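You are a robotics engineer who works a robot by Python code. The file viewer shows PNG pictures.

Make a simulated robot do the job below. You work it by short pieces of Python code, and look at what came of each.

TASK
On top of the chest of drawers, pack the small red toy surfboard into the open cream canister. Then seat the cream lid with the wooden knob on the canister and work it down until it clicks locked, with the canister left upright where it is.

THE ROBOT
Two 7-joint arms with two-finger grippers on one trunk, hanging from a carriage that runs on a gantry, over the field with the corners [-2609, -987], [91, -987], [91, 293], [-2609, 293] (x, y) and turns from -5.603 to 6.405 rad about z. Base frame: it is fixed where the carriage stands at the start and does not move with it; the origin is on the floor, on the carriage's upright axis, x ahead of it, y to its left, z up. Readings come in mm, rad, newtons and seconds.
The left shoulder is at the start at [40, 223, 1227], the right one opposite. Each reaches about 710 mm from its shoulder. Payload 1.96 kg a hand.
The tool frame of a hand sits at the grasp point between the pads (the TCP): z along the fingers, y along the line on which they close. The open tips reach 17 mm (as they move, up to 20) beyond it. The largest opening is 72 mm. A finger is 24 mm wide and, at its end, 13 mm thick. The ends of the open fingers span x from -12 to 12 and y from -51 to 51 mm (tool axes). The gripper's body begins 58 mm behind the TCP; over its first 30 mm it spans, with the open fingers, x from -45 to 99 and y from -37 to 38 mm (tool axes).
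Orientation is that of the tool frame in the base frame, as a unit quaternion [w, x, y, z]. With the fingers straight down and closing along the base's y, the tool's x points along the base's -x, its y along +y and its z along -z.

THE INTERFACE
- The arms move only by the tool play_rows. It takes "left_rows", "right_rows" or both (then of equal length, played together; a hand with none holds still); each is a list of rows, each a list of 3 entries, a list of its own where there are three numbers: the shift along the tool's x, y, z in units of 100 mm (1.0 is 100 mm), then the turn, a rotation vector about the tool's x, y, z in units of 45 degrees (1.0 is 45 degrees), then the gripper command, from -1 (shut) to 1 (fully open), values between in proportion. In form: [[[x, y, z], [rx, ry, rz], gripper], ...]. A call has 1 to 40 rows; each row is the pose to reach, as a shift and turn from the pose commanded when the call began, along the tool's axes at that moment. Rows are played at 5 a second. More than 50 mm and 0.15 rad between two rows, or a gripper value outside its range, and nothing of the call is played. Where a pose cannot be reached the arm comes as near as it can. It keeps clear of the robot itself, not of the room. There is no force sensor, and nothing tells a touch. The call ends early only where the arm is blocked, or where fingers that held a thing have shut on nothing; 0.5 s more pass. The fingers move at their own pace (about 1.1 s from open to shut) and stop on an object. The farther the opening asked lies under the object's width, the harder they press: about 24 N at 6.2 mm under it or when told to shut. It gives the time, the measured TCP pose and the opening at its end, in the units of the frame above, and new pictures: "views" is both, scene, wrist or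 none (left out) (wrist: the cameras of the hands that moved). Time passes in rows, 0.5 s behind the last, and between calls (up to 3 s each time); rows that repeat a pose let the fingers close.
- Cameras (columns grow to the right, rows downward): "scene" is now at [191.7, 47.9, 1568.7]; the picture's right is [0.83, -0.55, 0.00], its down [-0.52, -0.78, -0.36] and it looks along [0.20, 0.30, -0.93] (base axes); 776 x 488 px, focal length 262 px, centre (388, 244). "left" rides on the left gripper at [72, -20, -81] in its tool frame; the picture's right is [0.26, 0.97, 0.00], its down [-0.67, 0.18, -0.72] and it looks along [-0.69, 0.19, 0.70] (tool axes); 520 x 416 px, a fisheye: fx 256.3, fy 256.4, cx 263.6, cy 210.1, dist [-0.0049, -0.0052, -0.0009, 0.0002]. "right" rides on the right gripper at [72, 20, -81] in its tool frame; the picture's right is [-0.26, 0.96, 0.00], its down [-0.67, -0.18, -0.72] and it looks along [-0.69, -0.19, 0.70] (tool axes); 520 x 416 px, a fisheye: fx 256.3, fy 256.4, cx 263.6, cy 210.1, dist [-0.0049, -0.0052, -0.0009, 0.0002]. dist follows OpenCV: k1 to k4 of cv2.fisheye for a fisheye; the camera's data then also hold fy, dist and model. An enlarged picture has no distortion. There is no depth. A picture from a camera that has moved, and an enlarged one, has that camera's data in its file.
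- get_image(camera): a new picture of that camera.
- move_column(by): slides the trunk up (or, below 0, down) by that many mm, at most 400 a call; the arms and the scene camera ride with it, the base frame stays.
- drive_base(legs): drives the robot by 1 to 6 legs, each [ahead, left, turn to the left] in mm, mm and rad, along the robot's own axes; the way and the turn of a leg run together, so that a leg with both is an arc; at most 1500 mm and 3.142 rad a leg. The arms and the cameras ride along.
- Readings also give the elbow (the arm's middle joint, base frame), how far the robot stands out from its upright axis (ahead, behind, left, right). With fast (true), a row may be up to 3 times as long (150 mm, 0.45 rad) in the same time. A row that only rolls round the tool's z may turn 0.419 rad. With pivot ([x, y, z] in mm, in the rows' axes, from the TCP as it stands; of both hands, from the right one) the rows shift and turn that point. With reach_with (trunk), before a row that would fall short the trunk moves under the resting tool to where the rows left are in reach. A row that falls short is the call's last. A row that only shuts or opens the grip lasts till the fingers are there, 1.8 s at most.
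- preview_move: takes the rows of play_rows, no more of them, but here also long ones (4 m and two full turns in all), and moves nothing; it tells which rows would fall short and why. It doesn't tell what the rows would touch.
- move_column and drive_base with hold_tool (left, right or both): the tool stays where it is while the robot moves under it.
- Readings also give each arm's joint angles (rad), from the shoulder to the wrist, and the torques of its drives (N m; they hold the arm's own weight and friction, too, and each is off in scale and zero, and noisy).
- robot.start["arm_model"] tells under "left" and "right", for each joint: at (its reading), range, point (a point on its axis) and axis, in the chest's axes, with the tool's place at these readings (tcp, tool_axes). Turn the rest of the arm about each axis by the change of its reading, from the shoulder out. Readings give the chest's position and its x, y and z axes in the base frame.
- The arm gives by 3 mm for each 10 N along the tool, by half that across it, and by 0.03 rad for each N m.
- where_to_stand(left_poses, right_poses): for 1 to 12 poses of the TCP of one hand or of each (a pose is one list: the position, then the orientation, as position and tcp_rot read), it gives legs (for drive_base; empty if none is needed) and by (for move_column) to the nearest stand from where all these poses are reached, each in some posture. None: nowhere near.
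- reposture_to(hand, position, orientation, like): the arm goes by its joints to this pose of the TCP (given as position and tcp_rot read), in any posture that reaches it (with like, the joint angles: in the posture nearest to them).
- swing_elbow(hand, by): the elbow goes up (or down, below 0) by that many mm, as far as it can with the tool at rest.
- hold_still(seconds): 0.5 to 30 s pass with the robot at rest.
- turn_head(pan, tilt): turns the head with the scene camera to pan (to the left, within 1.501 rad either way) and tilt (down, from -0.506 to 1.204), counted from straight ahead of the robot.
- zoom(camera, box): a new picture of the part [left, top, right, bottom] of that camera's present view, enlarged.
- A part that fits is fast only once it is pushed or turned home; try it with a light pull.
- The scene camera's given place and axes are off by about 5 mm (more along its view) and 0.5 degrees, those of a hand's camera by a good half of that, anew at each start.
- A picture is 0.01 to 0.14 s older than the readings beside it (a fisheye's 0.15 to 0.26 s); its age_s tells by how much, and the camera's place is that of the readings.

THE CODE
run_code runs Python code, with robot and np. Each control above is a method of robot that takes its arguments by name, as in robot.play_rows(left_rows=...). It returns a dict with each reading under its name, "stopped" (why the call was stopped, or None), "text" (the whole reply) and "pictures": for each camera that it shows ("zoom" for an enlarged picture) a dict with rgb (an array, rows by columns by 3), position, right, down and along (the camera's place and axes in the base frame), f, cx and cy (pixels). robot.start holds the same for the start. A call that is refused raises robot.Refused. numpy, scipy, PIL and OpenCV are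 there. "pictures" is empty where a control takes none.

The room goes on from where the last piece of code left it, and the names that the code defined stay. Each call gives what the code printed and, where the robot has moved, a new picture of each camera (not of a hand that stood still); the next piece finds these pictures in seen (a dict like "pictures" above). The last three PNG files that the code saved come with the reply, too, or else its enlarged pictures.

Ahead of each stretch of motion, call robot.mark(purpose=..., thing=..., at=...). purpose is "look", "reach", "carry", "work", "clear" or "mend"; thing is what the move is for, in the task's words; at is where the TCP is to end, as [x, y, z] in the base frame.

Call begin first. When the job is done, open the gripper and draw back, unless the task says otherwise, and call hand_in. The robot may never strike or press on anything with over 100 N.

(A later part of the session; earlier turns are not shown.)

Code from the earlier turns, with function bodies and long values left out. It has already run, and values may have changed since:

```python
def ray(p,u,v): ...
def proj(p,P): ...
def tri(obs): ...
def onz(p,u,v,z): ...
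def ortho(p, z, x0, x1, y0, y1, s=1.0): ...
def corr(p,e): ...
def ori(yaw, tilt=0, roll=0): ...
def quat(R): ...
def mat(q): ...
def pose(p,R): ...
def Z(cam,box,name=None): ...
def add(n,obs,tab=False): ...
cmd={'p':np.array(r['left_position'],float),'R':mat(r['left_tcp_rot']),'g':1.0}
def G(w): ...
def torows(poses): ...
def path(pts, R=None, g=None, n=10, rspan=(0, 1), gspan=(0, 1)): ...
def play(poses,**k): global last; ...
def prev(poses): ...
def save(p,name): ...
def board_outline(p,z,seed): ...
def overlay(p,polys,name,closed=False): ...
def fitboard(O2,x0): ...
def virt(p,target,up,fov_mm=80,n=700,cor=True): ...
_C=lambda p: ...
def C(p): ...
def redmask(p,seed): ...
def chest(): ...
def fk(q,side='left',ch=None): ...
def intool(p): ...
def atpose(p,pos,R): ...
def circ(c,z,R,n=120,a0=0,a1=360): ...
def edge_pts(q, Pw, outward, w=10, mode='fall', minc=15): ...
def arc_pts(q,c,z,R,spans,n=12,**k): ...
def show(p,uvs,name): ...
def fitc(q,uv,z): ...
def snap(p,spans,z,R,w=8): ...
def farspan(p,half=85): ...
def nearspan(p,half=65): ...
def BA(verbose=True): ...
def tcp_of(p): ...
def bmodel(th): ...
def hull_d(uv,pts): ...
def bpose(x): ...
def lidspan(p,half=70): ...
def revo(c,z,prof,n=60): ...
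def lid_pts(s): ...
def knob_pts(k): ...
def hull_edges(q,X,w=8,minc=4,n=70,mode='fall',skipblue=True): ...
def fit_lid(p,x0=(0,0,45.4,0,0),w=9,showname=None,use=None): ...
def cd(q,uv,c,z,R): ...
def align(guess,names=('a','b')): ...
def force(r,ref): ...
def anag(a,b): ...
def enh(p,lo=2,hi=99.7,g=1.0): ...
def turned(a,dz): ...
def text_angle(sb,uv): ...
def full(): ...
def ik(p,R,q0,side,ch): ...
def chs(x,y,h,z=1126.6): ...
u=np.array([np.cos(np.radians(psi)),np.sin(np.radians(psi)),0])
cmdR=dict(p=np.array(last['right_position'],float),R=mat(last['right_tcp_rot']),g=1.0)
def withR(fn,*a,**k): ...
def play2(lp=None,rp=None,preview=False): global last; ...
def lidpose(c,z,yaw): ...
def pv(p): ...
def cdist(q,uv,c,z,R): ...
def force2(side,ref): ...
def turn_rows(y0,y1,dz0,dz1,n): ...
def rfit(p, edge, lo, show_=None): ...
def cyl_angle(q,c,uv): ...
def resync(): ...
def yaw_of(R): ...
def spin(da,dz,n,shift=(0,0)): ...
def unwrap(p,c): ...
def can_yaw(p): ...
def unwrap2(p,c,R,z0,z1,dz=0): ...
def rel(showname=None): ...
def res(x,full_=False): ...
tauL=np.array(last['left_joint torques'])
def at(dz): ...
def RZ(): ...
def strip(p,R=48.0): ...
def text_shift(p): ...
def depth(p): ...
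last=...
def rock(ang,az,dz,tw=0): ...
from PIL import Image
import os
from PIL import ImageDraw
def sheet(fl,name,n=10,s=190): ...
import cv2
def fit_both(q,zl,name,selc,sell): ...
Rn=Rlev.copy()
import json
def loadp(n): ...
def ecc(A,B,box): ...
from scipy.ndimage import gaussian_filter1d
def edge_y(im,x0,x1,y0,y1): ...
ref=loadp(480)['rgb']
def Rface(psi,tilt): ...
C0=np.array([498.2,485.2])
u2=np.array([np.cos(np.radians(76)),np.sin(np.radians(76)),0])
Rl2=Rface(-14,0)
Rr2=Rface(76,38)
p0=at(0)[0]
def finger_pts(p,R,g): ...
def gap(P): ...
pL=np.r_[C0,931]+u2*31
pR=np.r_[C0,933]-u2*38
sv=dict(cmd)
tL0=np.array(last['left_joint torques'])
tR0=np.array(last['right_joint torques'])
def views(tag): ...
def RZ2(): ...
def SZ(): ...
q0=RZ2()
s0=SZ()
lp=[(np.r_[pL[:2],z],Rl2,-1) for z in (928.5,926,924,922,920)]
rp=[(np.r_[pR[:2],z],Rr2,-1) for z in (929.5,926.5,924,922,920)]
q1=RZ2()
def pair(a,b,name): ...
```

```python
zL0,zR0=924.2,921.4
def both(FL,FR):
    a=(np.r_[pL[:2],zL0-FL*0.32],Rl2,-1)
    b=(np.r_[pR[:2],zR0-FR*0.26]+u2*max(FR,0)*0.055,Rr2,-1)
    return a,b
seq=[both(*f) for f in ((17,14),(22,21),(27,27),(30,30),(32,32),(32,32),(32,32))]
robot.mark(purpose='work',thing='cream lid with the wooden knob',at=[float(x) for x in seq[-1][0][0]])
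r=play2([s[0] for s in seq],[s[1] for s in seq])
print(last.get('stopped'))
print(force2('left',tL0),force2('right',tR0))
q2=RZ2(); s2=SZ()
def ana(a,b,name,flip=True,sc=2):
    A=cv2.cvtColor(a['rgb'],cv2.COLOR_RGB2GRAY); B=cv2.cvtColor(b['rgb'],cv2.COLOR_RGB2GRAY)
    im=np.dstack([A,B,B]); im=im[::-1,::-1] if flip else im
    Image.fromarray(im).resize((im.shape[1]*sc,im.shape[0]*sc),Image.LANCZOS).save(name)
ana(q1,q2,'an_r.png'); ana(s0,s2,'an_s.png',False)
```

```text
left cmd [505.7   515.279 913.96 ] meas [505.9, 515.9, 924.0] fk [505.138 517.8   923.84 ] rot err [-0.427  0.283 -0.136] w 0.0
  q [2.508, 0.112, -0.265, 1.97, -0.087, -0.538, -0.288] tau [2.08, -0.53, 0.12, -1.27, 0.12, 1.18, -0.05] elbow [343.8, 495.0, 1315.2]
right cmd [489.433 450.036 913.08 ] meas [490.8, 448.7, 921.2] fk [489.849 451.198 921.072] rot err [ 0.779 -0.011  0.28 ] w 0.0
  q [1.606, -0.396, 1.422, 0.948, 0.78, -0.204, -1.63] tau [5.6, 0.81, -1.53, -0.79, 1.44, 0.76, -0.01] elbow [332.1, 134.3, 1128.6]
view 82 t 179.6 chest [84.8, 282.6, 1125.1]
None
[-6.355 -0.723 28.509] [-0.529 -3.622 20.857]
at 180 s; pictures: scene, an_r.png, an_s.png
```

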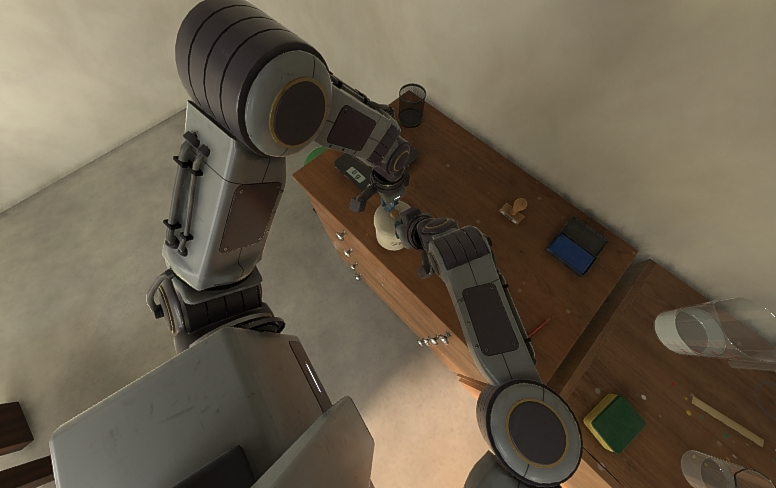

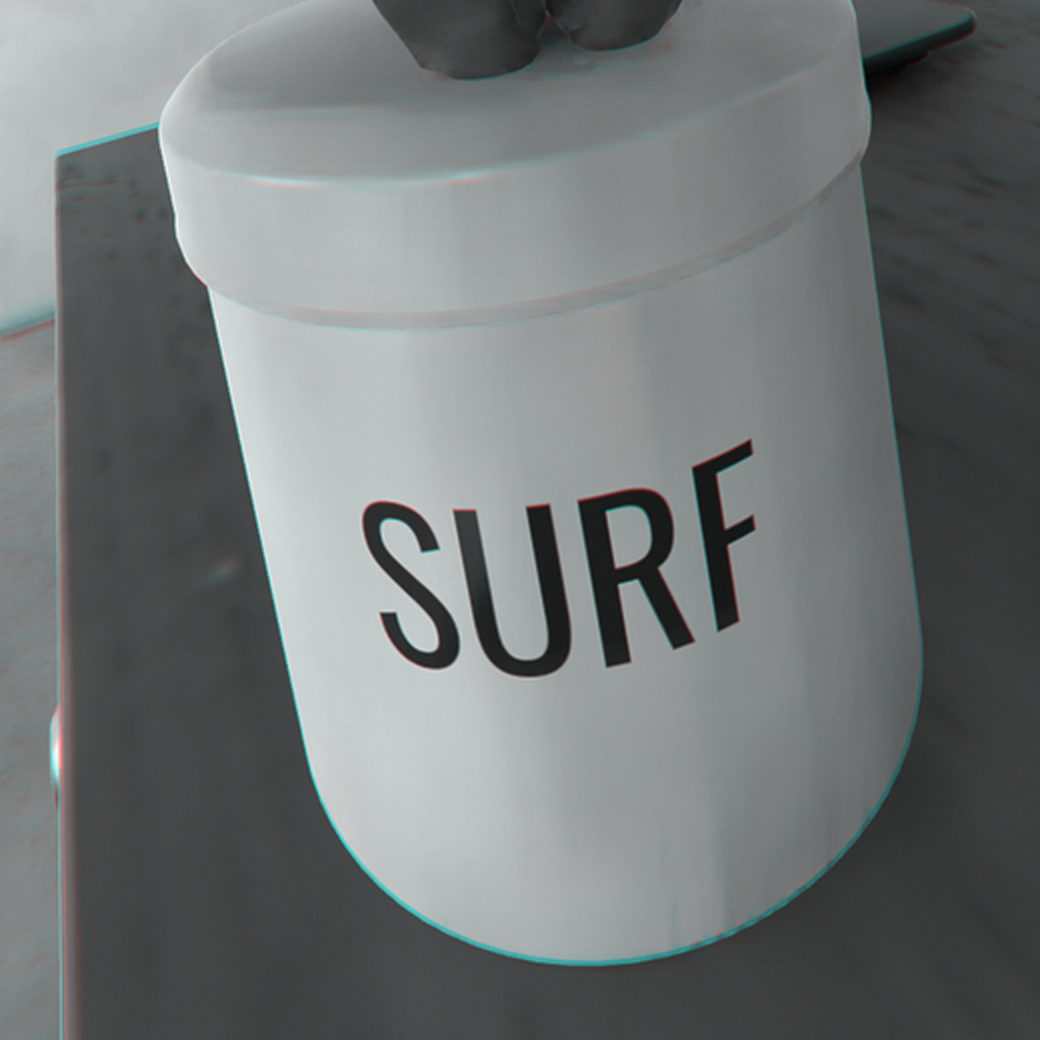

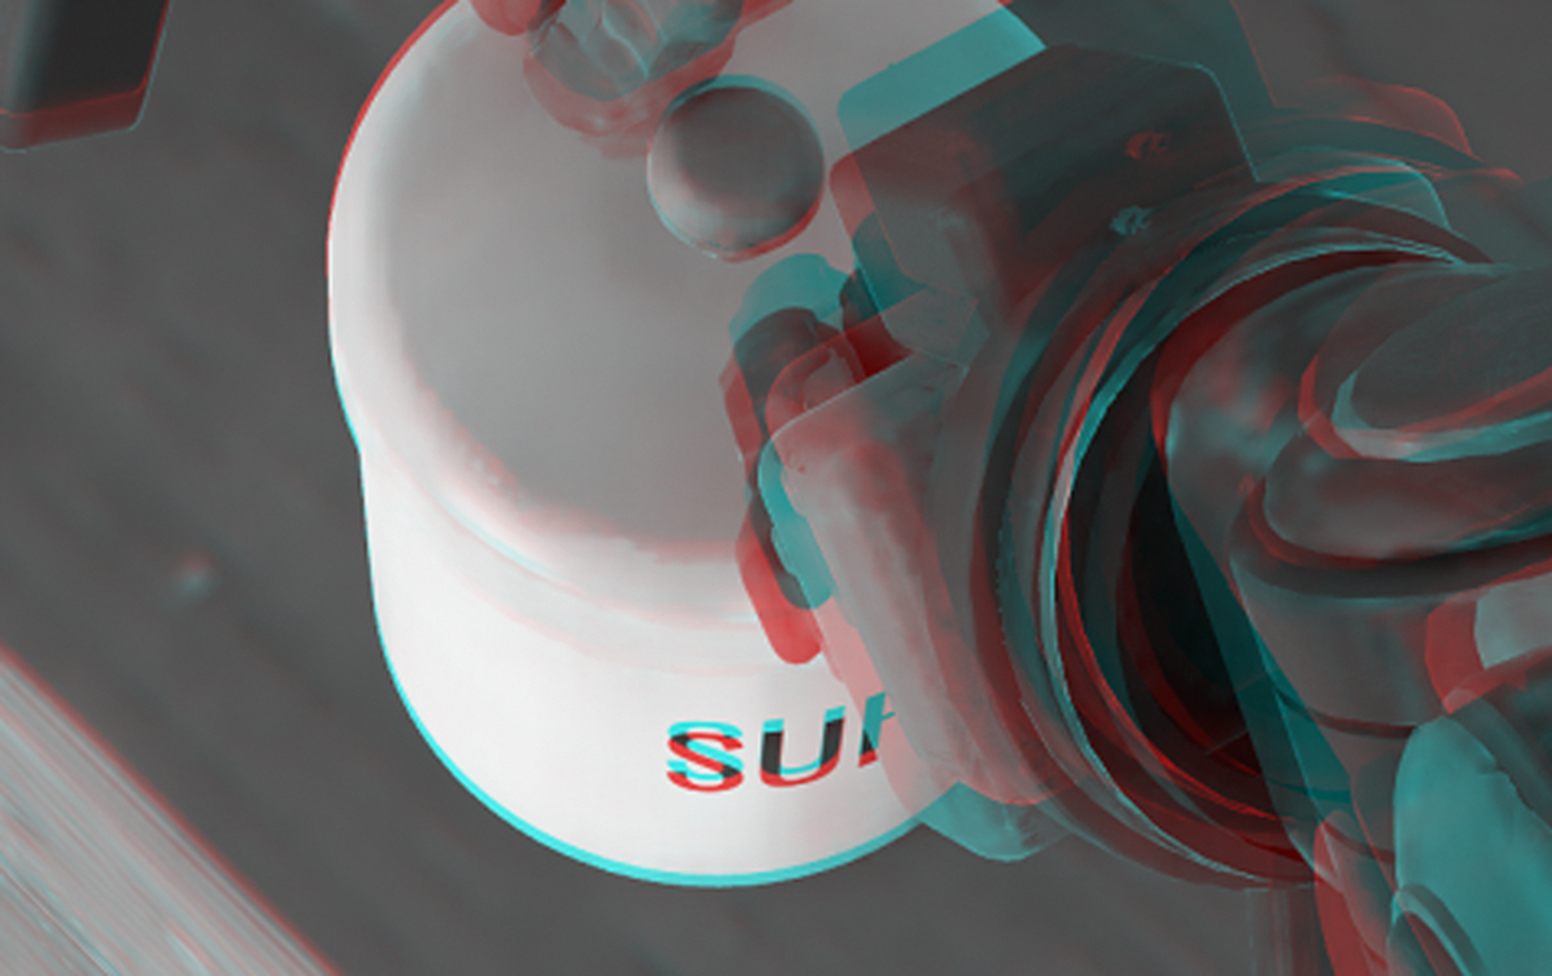

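```python
seq=[both(*f) for f in ((34,37),(35.5,41.5),(35.5,41.5),(35.5,41.5))]
r=play2([s[0] for s in seq],[s[1] for s in seq])
print(last.get('stopped'))
print(force2('left',tL0),force2('right',tR0))
q3=RZ2(); s3=SZ()
ana(q2,q3,'an_r2.png')
```

```text
left cmd [505.7   515.279 912.84 ] meas [506.1, 515.6, 923.1] fk [505.561 517.579 923.659] rot err [-0.427  0.283 -0.136] w 0.0
  q [2.506, 0.112, -0.265, 1.969, -0.089, -0.539, -0.288] tau [1.45, -0.45, 0.5, -1.59, 0.06, 1.42, -0.03] elbow [342.9, 492.7, 1317.3]
right cmd [489.559 450.543 910.61 ] meas [490.3, 448.6, 920.9] fk [490.243 450.824 921.304] rot err [ 0.912 -0.182  0.233] w 0.0
  q [1.604, -0.389, 1.424, 0.96, 0.777, -0.195, -1.627] tau [2.82, 0.35, -3.62, 0.31, 2.44, 0.54, -0.05] elbow [328.9, 131.9, 1128.1]
view 83 t 180.5 chest [85.3, 282.7, 1125.2]
None
[-8.296 -0.085 31.6  ] [ 1.38  -3.248 27.792]
at 181 s; pictures: scene, an_r2.png
```

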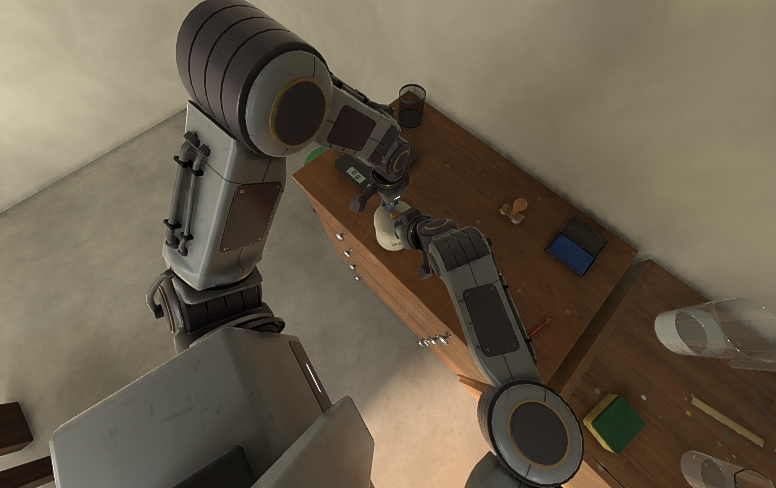

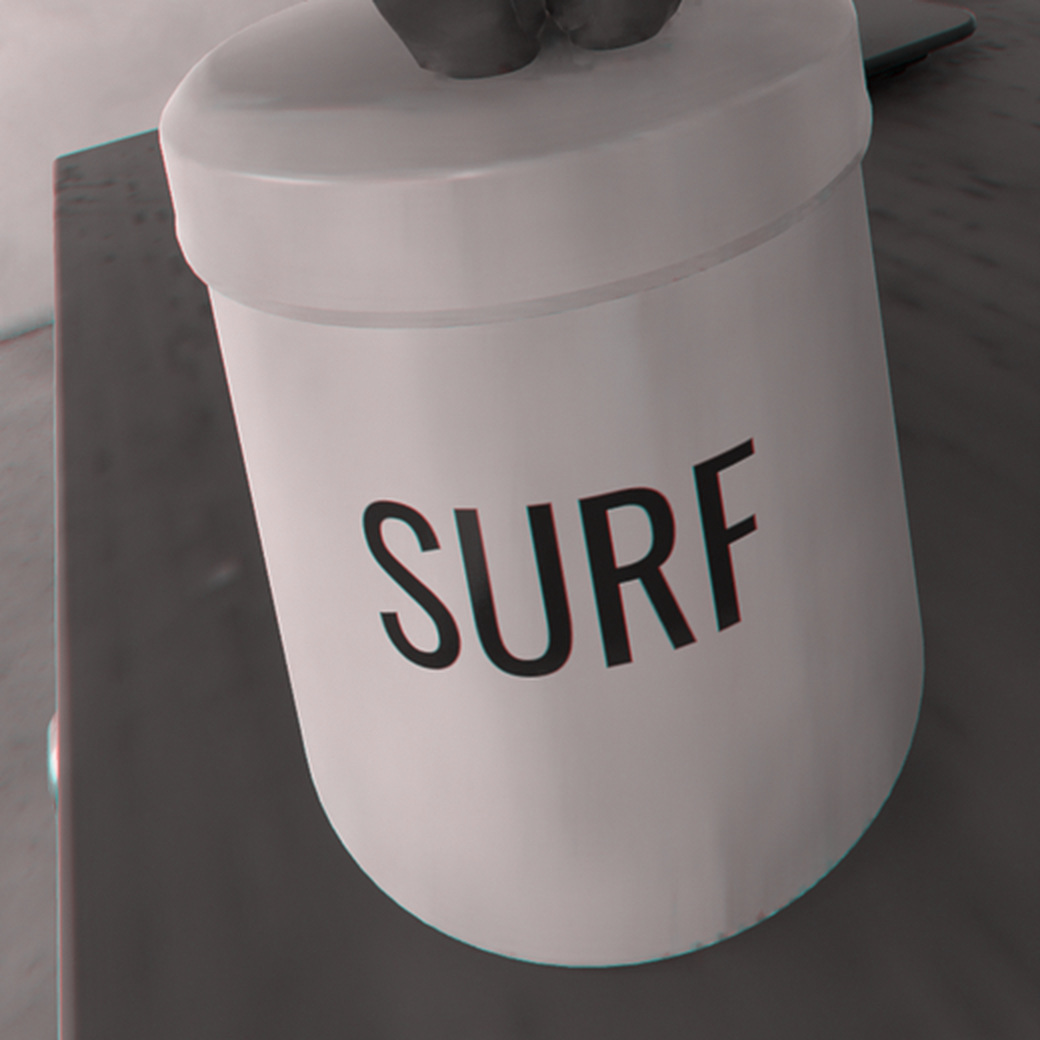

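```python
def edge_x(im,y,x0,x1,ch=2):
    g=gaussian_filter1d(im.astype(float)[y-1:y+2,x0:x1,ch].mean(0),0.7); d=np.abs(np.gradient(g))
    k=int(np.clip(d.argmax(),1,len(d)-2)); a,b,c=d[k-1:k+2]; return x0+k+0.5*(a-c)/(a-2*b+c-1e-9)
W=Image.new('RGB',(10*200,420))
for i,n in enumerate((440,442,446,449,453,455,458,465,468,480)):
    im=Image.open(f'pics/{n}_zoom.png').convert('RGB').crop((30,290,80,395)).resize((200,420),Image.LANCZOS)
    ImageDraw.Draw(im).text((2,2),str(n),fill=(255,0,0)); W.paste(im,(i*200,0))
W.save('ovh.png')
# history of the left TCP from the left camera's data
Rc=np.array([[0.26,0.97,0],[-0.67,0.18,-0.72],[-0.69,0.19,0.70]]).T; U_,_,Vt=np.linalg.svd(Rc); Rc=U_@Vt
for f in sorted(os.listdir('pics'),key=lambda s:int(s.split('_')[0])):
    if f.endswith('left.json') and int(f.split('_')[0])>195:
        d=json.load(open('pics/'+f)); Rw=np.array([d['right'],d['down'],d['along']]).T@Rc.T
        t=np.array(d['position'])-Rw@np.array([72,-20,-81.])
        print(f,t.round(1),round(float(np.degrees(np.arctan2(-Rw[1,0],-Rw[0,0]))),1))
```

```text
198_left.json [500.1 483.7 943.9] -0.1
203_left.json [501.6 485.5 933.8] -0.1
208_left.json [501.9 485.5 924.6] -0.1
213_left.json [501.  486.3 924.8] -0.0
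218_left.json [501.4 484.6 931.8] -0.2
223_left.json [498.6 484.1 955.6] -0.1
229_left.json [501.3 485.4 926. ] -0.1
234_left.json [502.1 485.2 930.2] -0.2
243_left.json [500.6 485.8 925.7] -0.1
248_left.json [499.9 485.1 925. ] -0.0
253_left.json [500.4 482.9 924.2] -20.0
258_left.json [500.6 483.  924.1] -20.1
259_left.json [500.6 483.  924.1] -20.1
267_left.json [500.6 484.9 924.4] -33.5
271_left.json [500.6 484.9 924.4] -33.5
276_left.json [498.8 483.3 928.6] -34.1
278_left.json [498.8 483.3 928.6] -34.1
283_left.json [501.  484.6 944.1] -0.1
292_left.json [499.7 484.6 925.1] -0.1
297_left.json [499.8 484.3 927.7] -0.0
303_left.json [497.7 482.9 925.5] -30.1
307_left.json [497.7 482.9 925.5] -30.1
312_left.json [497.9 483.  926.3] -80.1
317_left.json [498.7 483.2 923.5] -80.0
322_left.json [498.9 483.4 923.4] -79.9
327_left.json [496.7 483.7 928.5] -80.0
331_left.json [497.7 483.9 965. ] -11.1
333_left.json [500.  478.4 966.2] -11.8
336_left.json [496.2 486.3 951.4] 139.9
347_left.json [495.3 485.3 925.2] 139.9
351_left.json [498.  486.9 925.1] 80.8
359_left.json [495.9 486.9 925.5] 159.9
366_left.json [498.5 486.2 924.5] 111.0
370_left.json [498.9 486.  925.9] 31.2
374_left.json [499.6 484.9 925.8] -48.6
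380_left.json [497.7 484.1 925.1] -78.9
387_left.json [496.3 484.7 926.4] -178.7
397_left.json [497.4 485.6 930.4] -178.8
401_left.json [497.1 484.1 928.8] 151.3
411_left.json [499.1 484.  926.4] 41.1
417_left.json [498.6 484.8 925.7] -68.8
424_left.json [499.8 483.8 925.2] -173.7
429_left.json [499.9 484.7 926. ] -173.9
437_left.json [499.6 484.7 947.8] -14.0
444_left.json [497.6 484.9 924.5] -13.9
451_left.json [496.9 484.4 927.9] -13.9
456_left.json [497.2 485.9 924.2] -13.9
461_left.json [498.2 484.9 925.5] -13.9
463_left.json [498.2 484.9 925.5] -13.9
470_left.json [497.  485.5 930.1] -13.9
475_left.json [497.5 484.3 954.9] -13.9
483_left.json [497.4 484.9 925.6] -13.9
485_left.json [497.4 484.9 925.6] -13.9
487_left.json [497.4 484.9 925.6] -13.9
492_left.json [505.8 516.4 929. ] -13.8
498_left.json [505.4 516.2 922.7] -13.9
502_left.json [506.8 516.8 923.3] -13.9
506_left.json [505.3 516.9 923.7] -14.0
at 181 s; pictures: ovh.png
```

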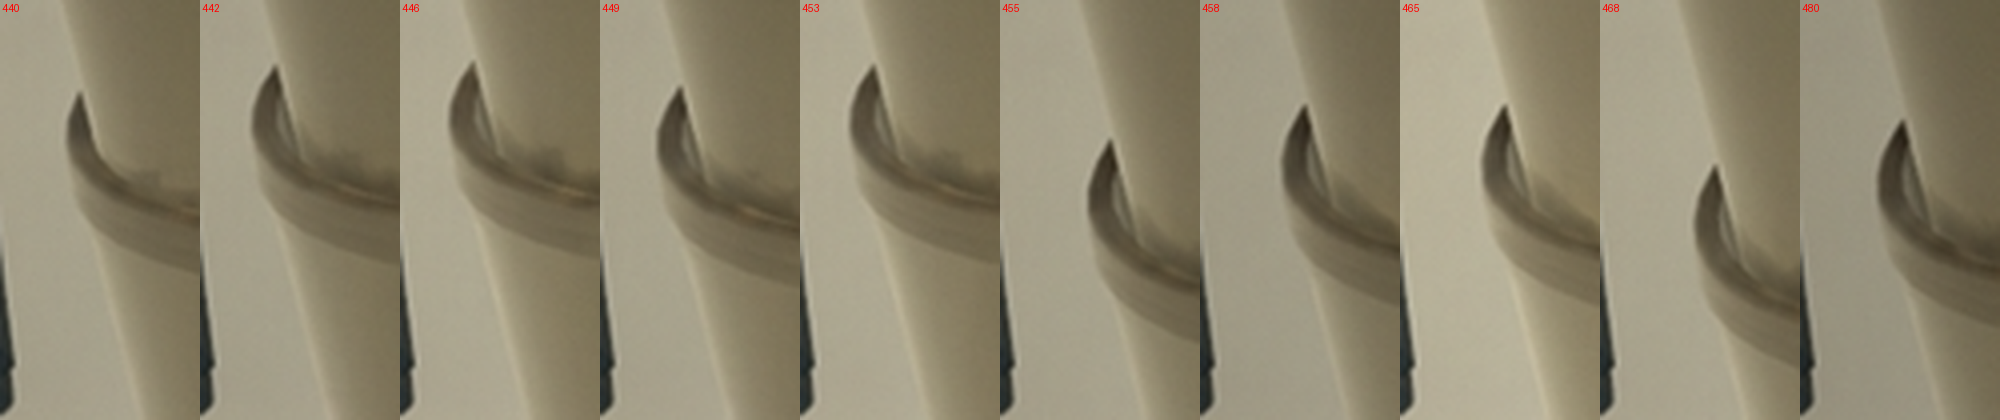

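```python
for n in (440,442,446,449,453,455,458,465,468,480):
    q=loadp(n); im=q['rgb']
    ys=np.arange(250,298); xs=[]
    for y in ys:
        xc=int(50+(y-300)*0.27); xs.append(edge_x(im,y,xc-7,xc+9))
    k=np.polyfit(ys,xs,1)
    ov=[]
    for y in range(305,365):
        xw=np.polyval(k,y); g=gaussian_filter1d(im[y,:,2].astype(float),0.6); d=-np.gradient(g); x0=int(xw-13); seg=d[x0:int(xw+1)]
        j=int(np.clip(seg.argmax(),1,len(seg)-2)); a,b,c=seg[j-1:j+2]; ov.append(xw-(x0+j+0.5*(a-c)/(a-2*b+c-1e-9)))
    ov=gaussian_filter1d(np.array(ov),2); j=ov.argmax()
    dist=np.linalg.norm(np.r_[C0,882]-q['position']); D=np.sqrt(dist**2-48**2)
    print(n,'overhang px',round(ov[j],2),'at',305+j,'~mm',round(ov[j]*0.965*D/q['f']*0.9,2))
```

```text
440 overhang px 8.64 at 341 ~mm 1.46
442 overhang px 12.29 at 337 ~mm 2.09
446 overhang px 11.98 at 337 ~mm 2.04
449 overhang px 11.41 at 344 ~mm 1.95
453 overhang px 12.64 at 336 ~mm 2.15
455 overhang px 11.53 at 359 ~mm 1.98
458 overhang px 11.82 at 349 ~mm 2.02
465 overhang px 11.9 at 349 ~mm 2.04
468 overhang px 851.79 at 305 ~mm 146.57
480 overhang px 14.47 at 354 ~mm 2.49
at 181 s; pictures: none, as the robot has not moved
```

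```python
Rn=Rl2.copy(); pc=np.array([497.1,484.5,926.3]); zs=926.3
pW=np.array([464.132,443.593,858.181])-u*1.0; RW=Rface(50,55)
seq=[both(*f) for f in ((22,26),(8,10),(-8,-14))]
lp=[s[0] for s in seq]; rp=[s[1] for s in seq]
sv=dict(cmd); svR=dict(cmdR); cmd.update(p=lp[-1][0]); cmdR.update(p=rp[-1][0])
lp+=path([np.r_[pL[:2],968],pc+[0,0,48],pc],Rl2,G(34),n=15,gspan=(0.27,0.45))
rp+=withR(path,[pR-u2*15+[0,0,22],pR-u2*60+[0,0,22],pW-u*45+[0,0,20],pW],RW,1,n=15,rspan=(0.15,0.85),gspan=(0.15,0.5))
cmd.update(sv); cmdR.update(svR)
lp+=[(pc,Rl2,-1)]; rp+=[rp[-1]]
gs=[(round(gap(finger_pts(*a)),1),round(gap(finger_pts(*b)),1),round(gap(finger_pts(b[0],b[1],rp[max(0,i-3)][2])),1)) for i,(a,b) in enumerate(zip(lp,rp))]
print(np.array(gs).T)
ok=play2(lp,rp,preview=True)
```

```text
[[ -8.2  -3.9   1.3   3.4   6.9   6.7   5.5   4.6   9.7  14.2  14.3   9.6
    5.3   5.9   6.    5.6   2.9   0.8  -8.3]
 [-10.7  -6.6  -2.2  -0.4   5.3  12.9  17.3  21.8  22.5  20.8  20.1  19.
   16.1  13.6   9.3   5.5   2.1  -0.1  -0.1]
 [-10.7  -6.6  -2.2  -0.4   5.3  12.9  17.2  21.   20.1  15.8  12.   13.1
   13.8  13.6   9.3   5.5   2.1  -0.1  -0.1]]
every row is in reach
at 181 s; pictures: scene
```

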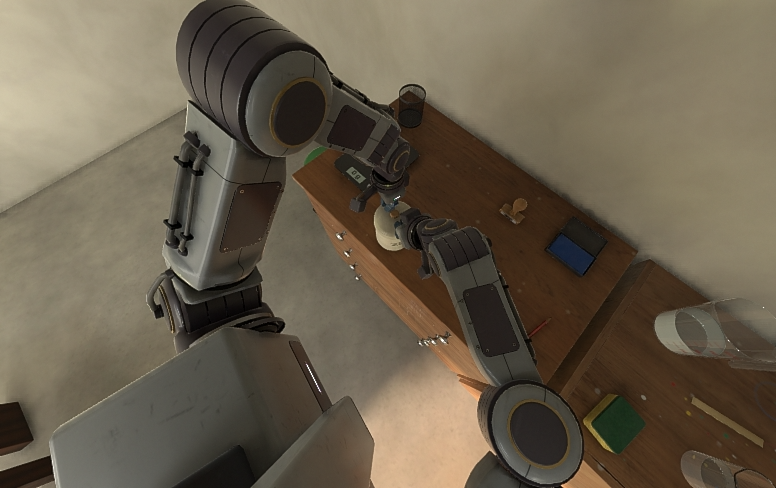

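```python
robot.mark(purpose='reach',thing='cream lid with the wooden knob',at=[float(x) for x in pc])
r=play2(lp[:-1],rp[:-1]); print(last.get('stopped'))
tL1=np.array(last['left_joint torques']); tR1=np.array(last['right_joint torques'])
def meas(q):
    im=q['rgb']; s=ecc(ref,im,(80,50,300,240))
    ys=np.arange(250,298); xs=[edge_x(im,y,int(50+s[0]+(y-300)*0.27)-7,int(50+s[0]+(y-300)*0.27)+9) for y in ys]
    k=np.polyfit(ys,xs,1); ov=[]
    for y in range(325,385):
        xw=np.polyval(k,y); d=-np.gradient(gaussian_filter1d(im[y,:,2].astype(float),0.6)); x0=int(xw-20); seg=d[x0:int(xw+2)]
        j=int(np.clip(seg.argmax(),1,len(seg)-2)); a,b,c=seg[j-1:j+2]; ov.append(xw-(x0+j+np.clip(0.5*(a-c)/(a-2*b+c-1e-9),-1,1)))
    ov=gaussian_filter1d(np.array(ov),2)
    print('text',s.round(2),'top',[round(float(edge_y(im,a+int(s[0]),a+20+int(s[0]),440,505)-s[1]),2) for a in (140,170,195)],'overhang',round(ov.max()*0.171,2),'depth',depth(q),'yaw',can_yaw(q))
pa=RZ(); meas(pa); _=rel()
```

```text
left cmd [497.1 484.5 926.3] meas [496.1, 484.2, 926.4] fk [496.809 484.863 927.315] rot err [-0.1    0.128  0.105] w 34.1
  q [2.538, 0.052, -0.187, 2.016, -0.073, -0.524, -0.195] tau [8.44, -1.64, -0.05, -3.21, -0.09, 0.24, -0.08] elbow [335.4, 477.7, 1323.7]
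right cmd [463.489 442.827 858.181] meas [462.9, 442.7, 856.3] fk [461.756 443.364 856.824] rot err [-0.086  0.132  0.035] w 72.2
  q [1.274, -0.183, 1.325, 1.431, 0.339, 0.6, -1.473] tau [10.2, -2.84, 6.29, 1.19, -1.51, 0.02, 0.0] elbow [329.2, 84.3, 1045.3]
view 84 t 184.5 chest [84.3, 280.4, 1124.3]
None
Traceback (most recent call last):
  File "code134", line 13, in <module>
    pa=RZ(); meas(pa); _=rel()
             ~~~~^^^^
  File "code134", line 12, in meas
    print('text',s.round(2),'top',[round(float(edge_y(im,a+int(s[0]),a+20+int(s[0]),440,505)-s[1]),2) for a in (140,170,195)],'overhang',round(ov.max()*0.171,2),'depth',depth(q),'yaw',can_yaw(q))
                                                                                                                                                                         ~~~~~^^^
  File "code111", line 3, in depth
    s=cv2.cvtColor(strip(p),cv2.COLOR_RGB2GRAY).astype(float);ts=text_shift(p)[1];out=[]
                                                                 ~~~~~~~~~~^^^
  File "code110", line 6, in text_shift
    w=np.eye(2,3,dtype=np.float32);_,w=cv2.findTransformECC(a,b,w,cv2.MOTION_TRANSLATION,(3,100,1e-5),None,5);return w[:,2]*.2
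                                       ~~~~~~~~~~~~~~~~~~~~^^^^^^^^^^^^^^^^^^^^^^^^^^^^^^^^^^^^^^^^^^^^^^^^^^
cv2.error: OpenCV(4.12.0) /io/opencv/modules/video/src/ecc.cpp:589: error: (-7:Iterations do not converge) The algorithm stopped before its convergence. The correlation is going to be minimized. Images may be uncorrelated or non-overlapped in function 'findTransformECC'
at 185 s; pictures: scene, right, left, 510_zoom.png
```

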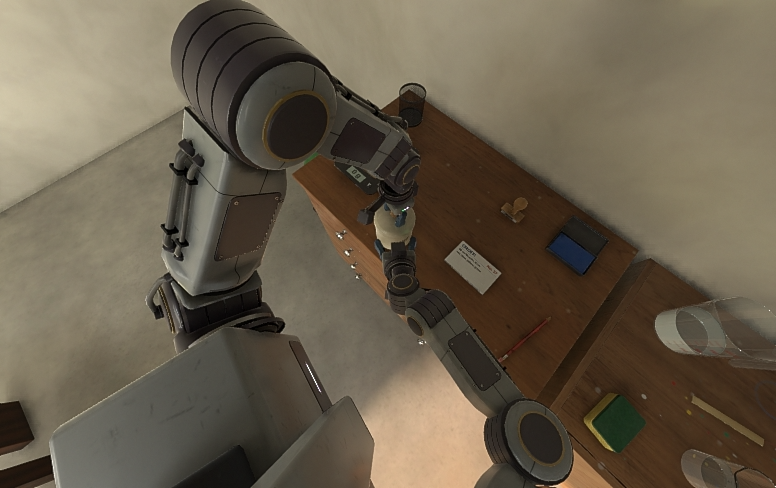

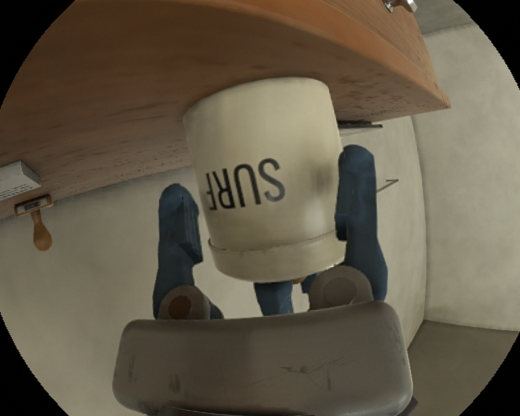

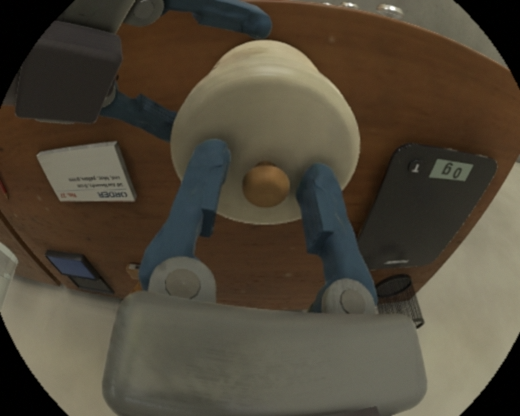

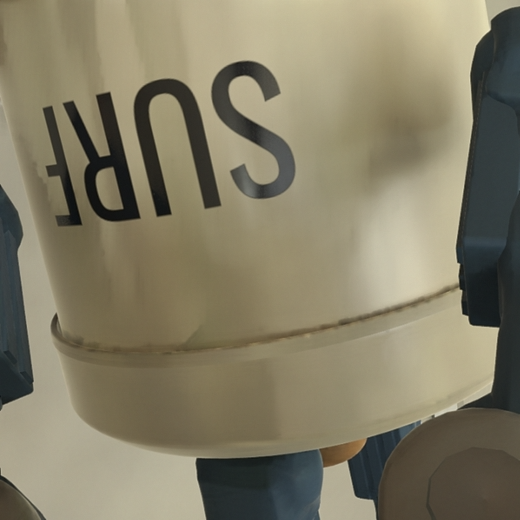

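```python
def unw(q,c=(498.6,485.2),R=48.0):
    az=np.radians(np.arange(170,300,0.15)); z=np.arange(905,830,-0.125)
    A,Zz=np.meshgrid(az,z); P=np.stack([c[0]+R*np.cos(A),c[1]+R*np.sin(A),Zz],-1).reshape(-1,3)
    uv=proj(q,P).reshape(len(z),len(az),2).astype(np.float32)
    return cv2.remap(q['rgb'],uv[...,0],uv[...,1],cv2.INTER_CUBIC)
def norm(im):
    a=cv2.cvtColor(im,cv2.COLOR_RGB2GRAY).astype(np.float32)+1; return a/cv2.GaussianBlur(a,(0,0),25)
UR=unw(loadp(480))
def toref(q):
    U=unw(q); m=np.zeros(UR.shape[:2],np.uint8); m[360:560,330:800]=255
    M=np.eye(2,3,dtype=np.float32); a,b=norm(UR),norm(U)
    for sg in (8,3,1):
        cc,M=cv2.findTransformECC(cv2.GaussianBlur(a,(0,0),sg),cv2.GaussianBlur(b,(0,0),sg),M,cv2.MOTION_AFFINE if sg<8 else cv2.MOTION_TRANSLATION,(3,200,1e-6),m,1)
    print(round(cc,3),M.round(3).tolist())
    return cv2.warpAffine(U,M,U.shape[1::-1],flags=cv2.INTER_CUBIC|cv2.WARP_INVERSE_MAP)
ims=[UR,toref(loadp(465)),toref(loadp(453)),toref(pa)]
W=np.concatenate([i[:,200:650] for i in ims],1).copy()
for y in range(150,260,16): W[y,::6]=(255,0,0)
Image.fromarray(W).save('unw1.png')
_=rel()
```

```text
0.996 [[0.9959999918937683, 0.0020000000949949026, 0.9449999928474426], [-0.0, 0.9959999918937683, 2.309999942779541]]
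0.772 [[0.9629999995231628, -0.014999999664723873, 21.19499969482422], [-0.07699999958276749, 0.7749999761581421, 140.63299560546875]]
Traceback (most recent call last):
  File "code135", line 16, in <module>
    ims=[UR,toref(loadp(465)),toref(loadp(453)),toref(pa)]
                                                ~~~~~^^^^
  File "code135", line 13, in toref
    cc,M=cv2.findTransformECC(cv2.GaussianBlur(a,(0,0),sg),cv2.GaussianBlur(b,(0,0),sg),M,cv2.MOTION_AFFINE if sg<8 else cv2.MOTION_TRANSLATION,(3,200,1e-6),m,1)
         ~~~~~~~~~~~~~~~~~~~~^^^^^^^^^^^^^^^^^^^^^^^^^^^^^^^^^^^^^^^^^^^^^^^^^^^^^^^^^^^^^^^^^^^^^^^^^^^^^^^^^^^^^^^^^^^^^^^^^^^^^^^^^^^^^^^^^^^^^^^^^^^^^^^^^^^^
cv2.error: OpenCV(4.12.0) /io/opencv/modules/video/src/ecc.cpp:589: error: (-7:Iterations do not converge) The algorithm stopped before its convergence. The correlation is going to be minimized. Images may be uncorrelated or non-overlapped in function 'findTransformECC'
at 185 s; pictures: none, as the robot has not moved
```

```python
ims=[unw(loadp(n)) for n in (480,465,453,510)]
W=np.concatenate([np.concatenate(ims[:2],1),np.concatenate(ims[2:],1)],0).copy()
for y in range(0,1200,40): W[y,::6]=(255,0,0)
Image.fromarray(W).save('unw2.png')
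for n in (480,465,453,510): q=loadp(n); print(n,q['position'],q['along'],q['down'])
_=rel()
```

```text
480 [379.5 375.1 845.6] [0.771 0.616 0.163] [ 0.009 -0.267  0.964]
465 [380.  375.2 845.8] [0.771 0.616 0.163] [ 0.009 -0.267  0.964]
453 [380.  376.6 847.7] [0.769 0.617 0.164] [ 0.009 -0.267  0.964]
510 [377.4 375.6 843.7] [0.765 0.622 0.166] [ 0.011 -0.27   0.963]
lid base centre in tool [-1.079  1.248 45.236] tilt deg [-0.005 -0.267] rms px 0.14173986168384545 47 26
at 185 s; pictures: unw2.png
```

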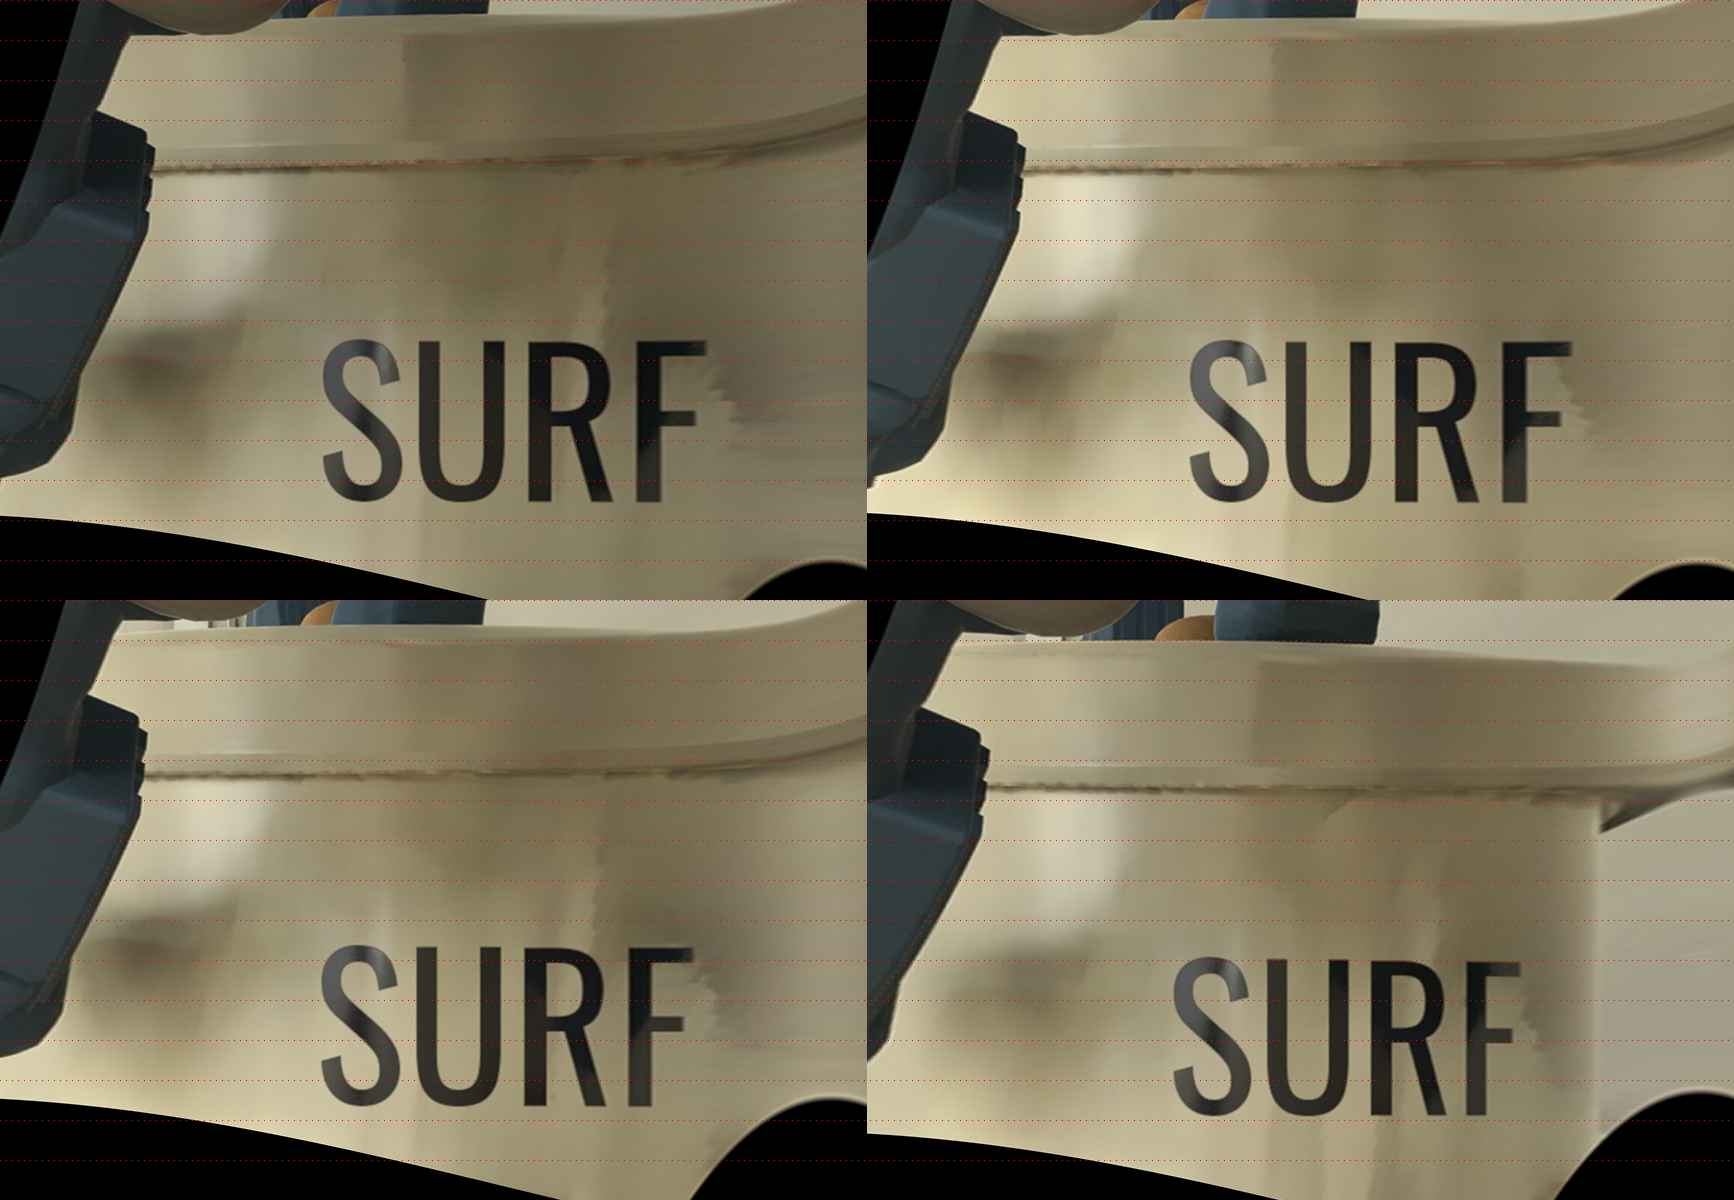

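```python
pc=pc+Rl2@np.array([-0.2,1.0,0])
robot.mark(purpose='work',thing='cream lid with the wooden knob',at=[float(x) for x in at(1.5)[0]])
r=play2([(pc,Rl2,G(34)),(pc,Rl2,-1),(pc,Rl2,-1),at(0.5),at(1.0),at(1.5)]); print(last.get('stopped'))
print(force2('left',tauL))
pb=RZ(); ana(pa,pb,'an3.png'); _=rel()
```

```text
left cmd [497.536 485.422 927.8  ] meas [497.7, 485.4, 926.3] fk [497.636 485.775 926.318] rot err [0.014 0.114 0.219] w 17.7
  q [2.534, 0.054, -0.19, 2.012, -0.073, -0.524, -0.199] tau [10.7, -2.23, -0.22, -3.49, -0.03, 0.01, -0.13] elbow [337.1, 476.9, 1320.7]
right cmd [463.489 442.827 858.181] meas [462.9, 442.3, 856.3] fk [462.304 442.848 857.154] rot err [-0.043  0.04   0.012] w 72.2
  q [1.276, -0.183, 1.325, 1.431, 0.339, 0.6, -1.473] tau [10.53, -2.27, 6.56, 1.52, -1.41, 0.08, 0.03] elbow [329.2, 84.3, 1045.3]
view 85 t 186.9 chest [84.3, 280.1, 1124.1]
None
[ 1.697  0.208 -4.672]
lid base centre in tool [-0.393  0.612 44.391] tilt deg [-0.037 -0.313] rms px 0.11708765313773029 47 14
at 187 s; pictures: scene, left, an3.png
```

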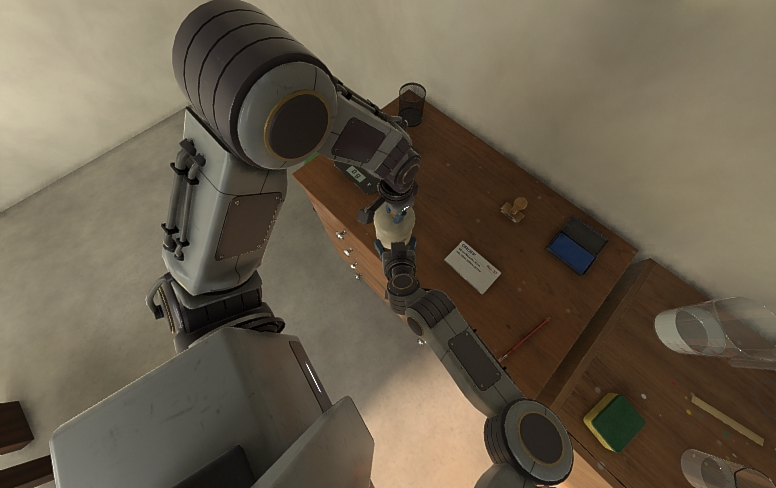

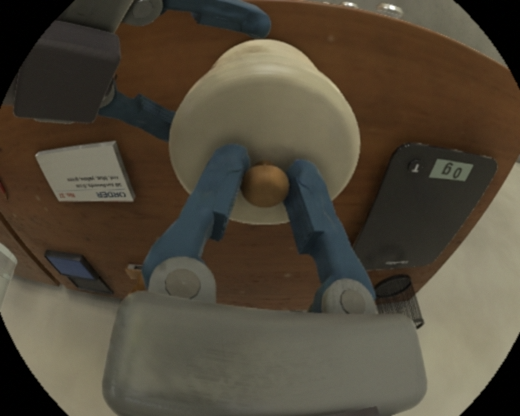

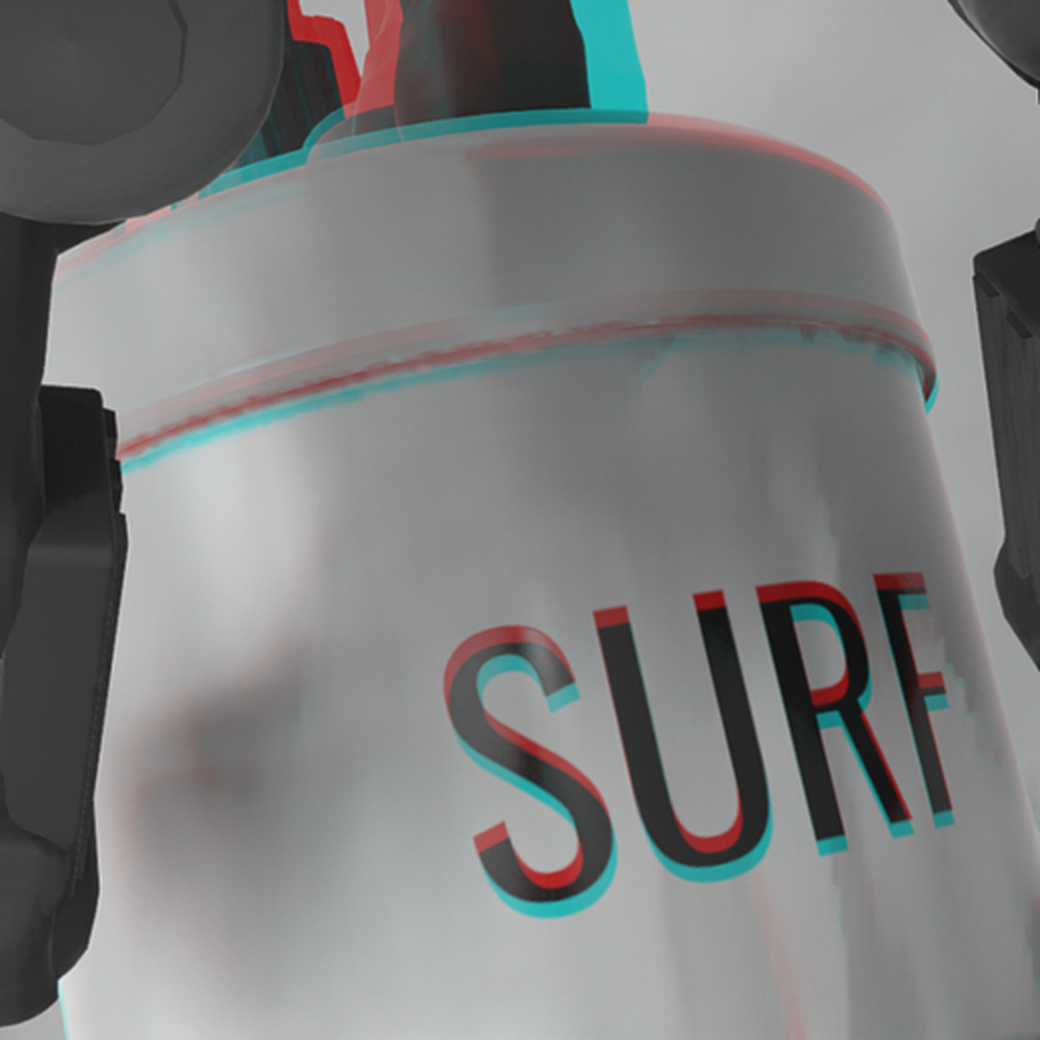

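```python
fs=[f for f in sorted(os.listdir('pics'),key=lambda s:int(s.split('_')[0])) if f.endswith('right.png')]; print(fs[-3:])
A=np.array(Image.open('pics/'+fs[-1]).convert('RGB'))
B=robot.get_image(camera='right')['pictures']['right']['rgb']
for nm,bx in (('stamp',(5,150,80,255)),('table corner',(390,50,465,130)),('text',(205,150,300,215)),('base',(215,65,320,100)),('lid',(220,240,320,290))):
    print(nm,ecc(A,B,bx).round(2))
ana({'rgb':A},{'rgb':B},'an4.png',True,3)
zb=robot.zoom(camera='right',box=[170,30,350,160])['pictures']['zoom']
Image.fromarray(zb['rgb'][::-1,::-1]).resize((1040,1040),Image.LANCZOS).save('base1.png')
```

```text
['508_right.png', '511_right.png', '518_right.png']
stamp [-0.  0.]
table corner [0.01 0.01]
text [-0.  0.]
base [-0.04  0.02]
lid [0.   0.01]
at 187 s; pictures: an4.png, base1.png
```

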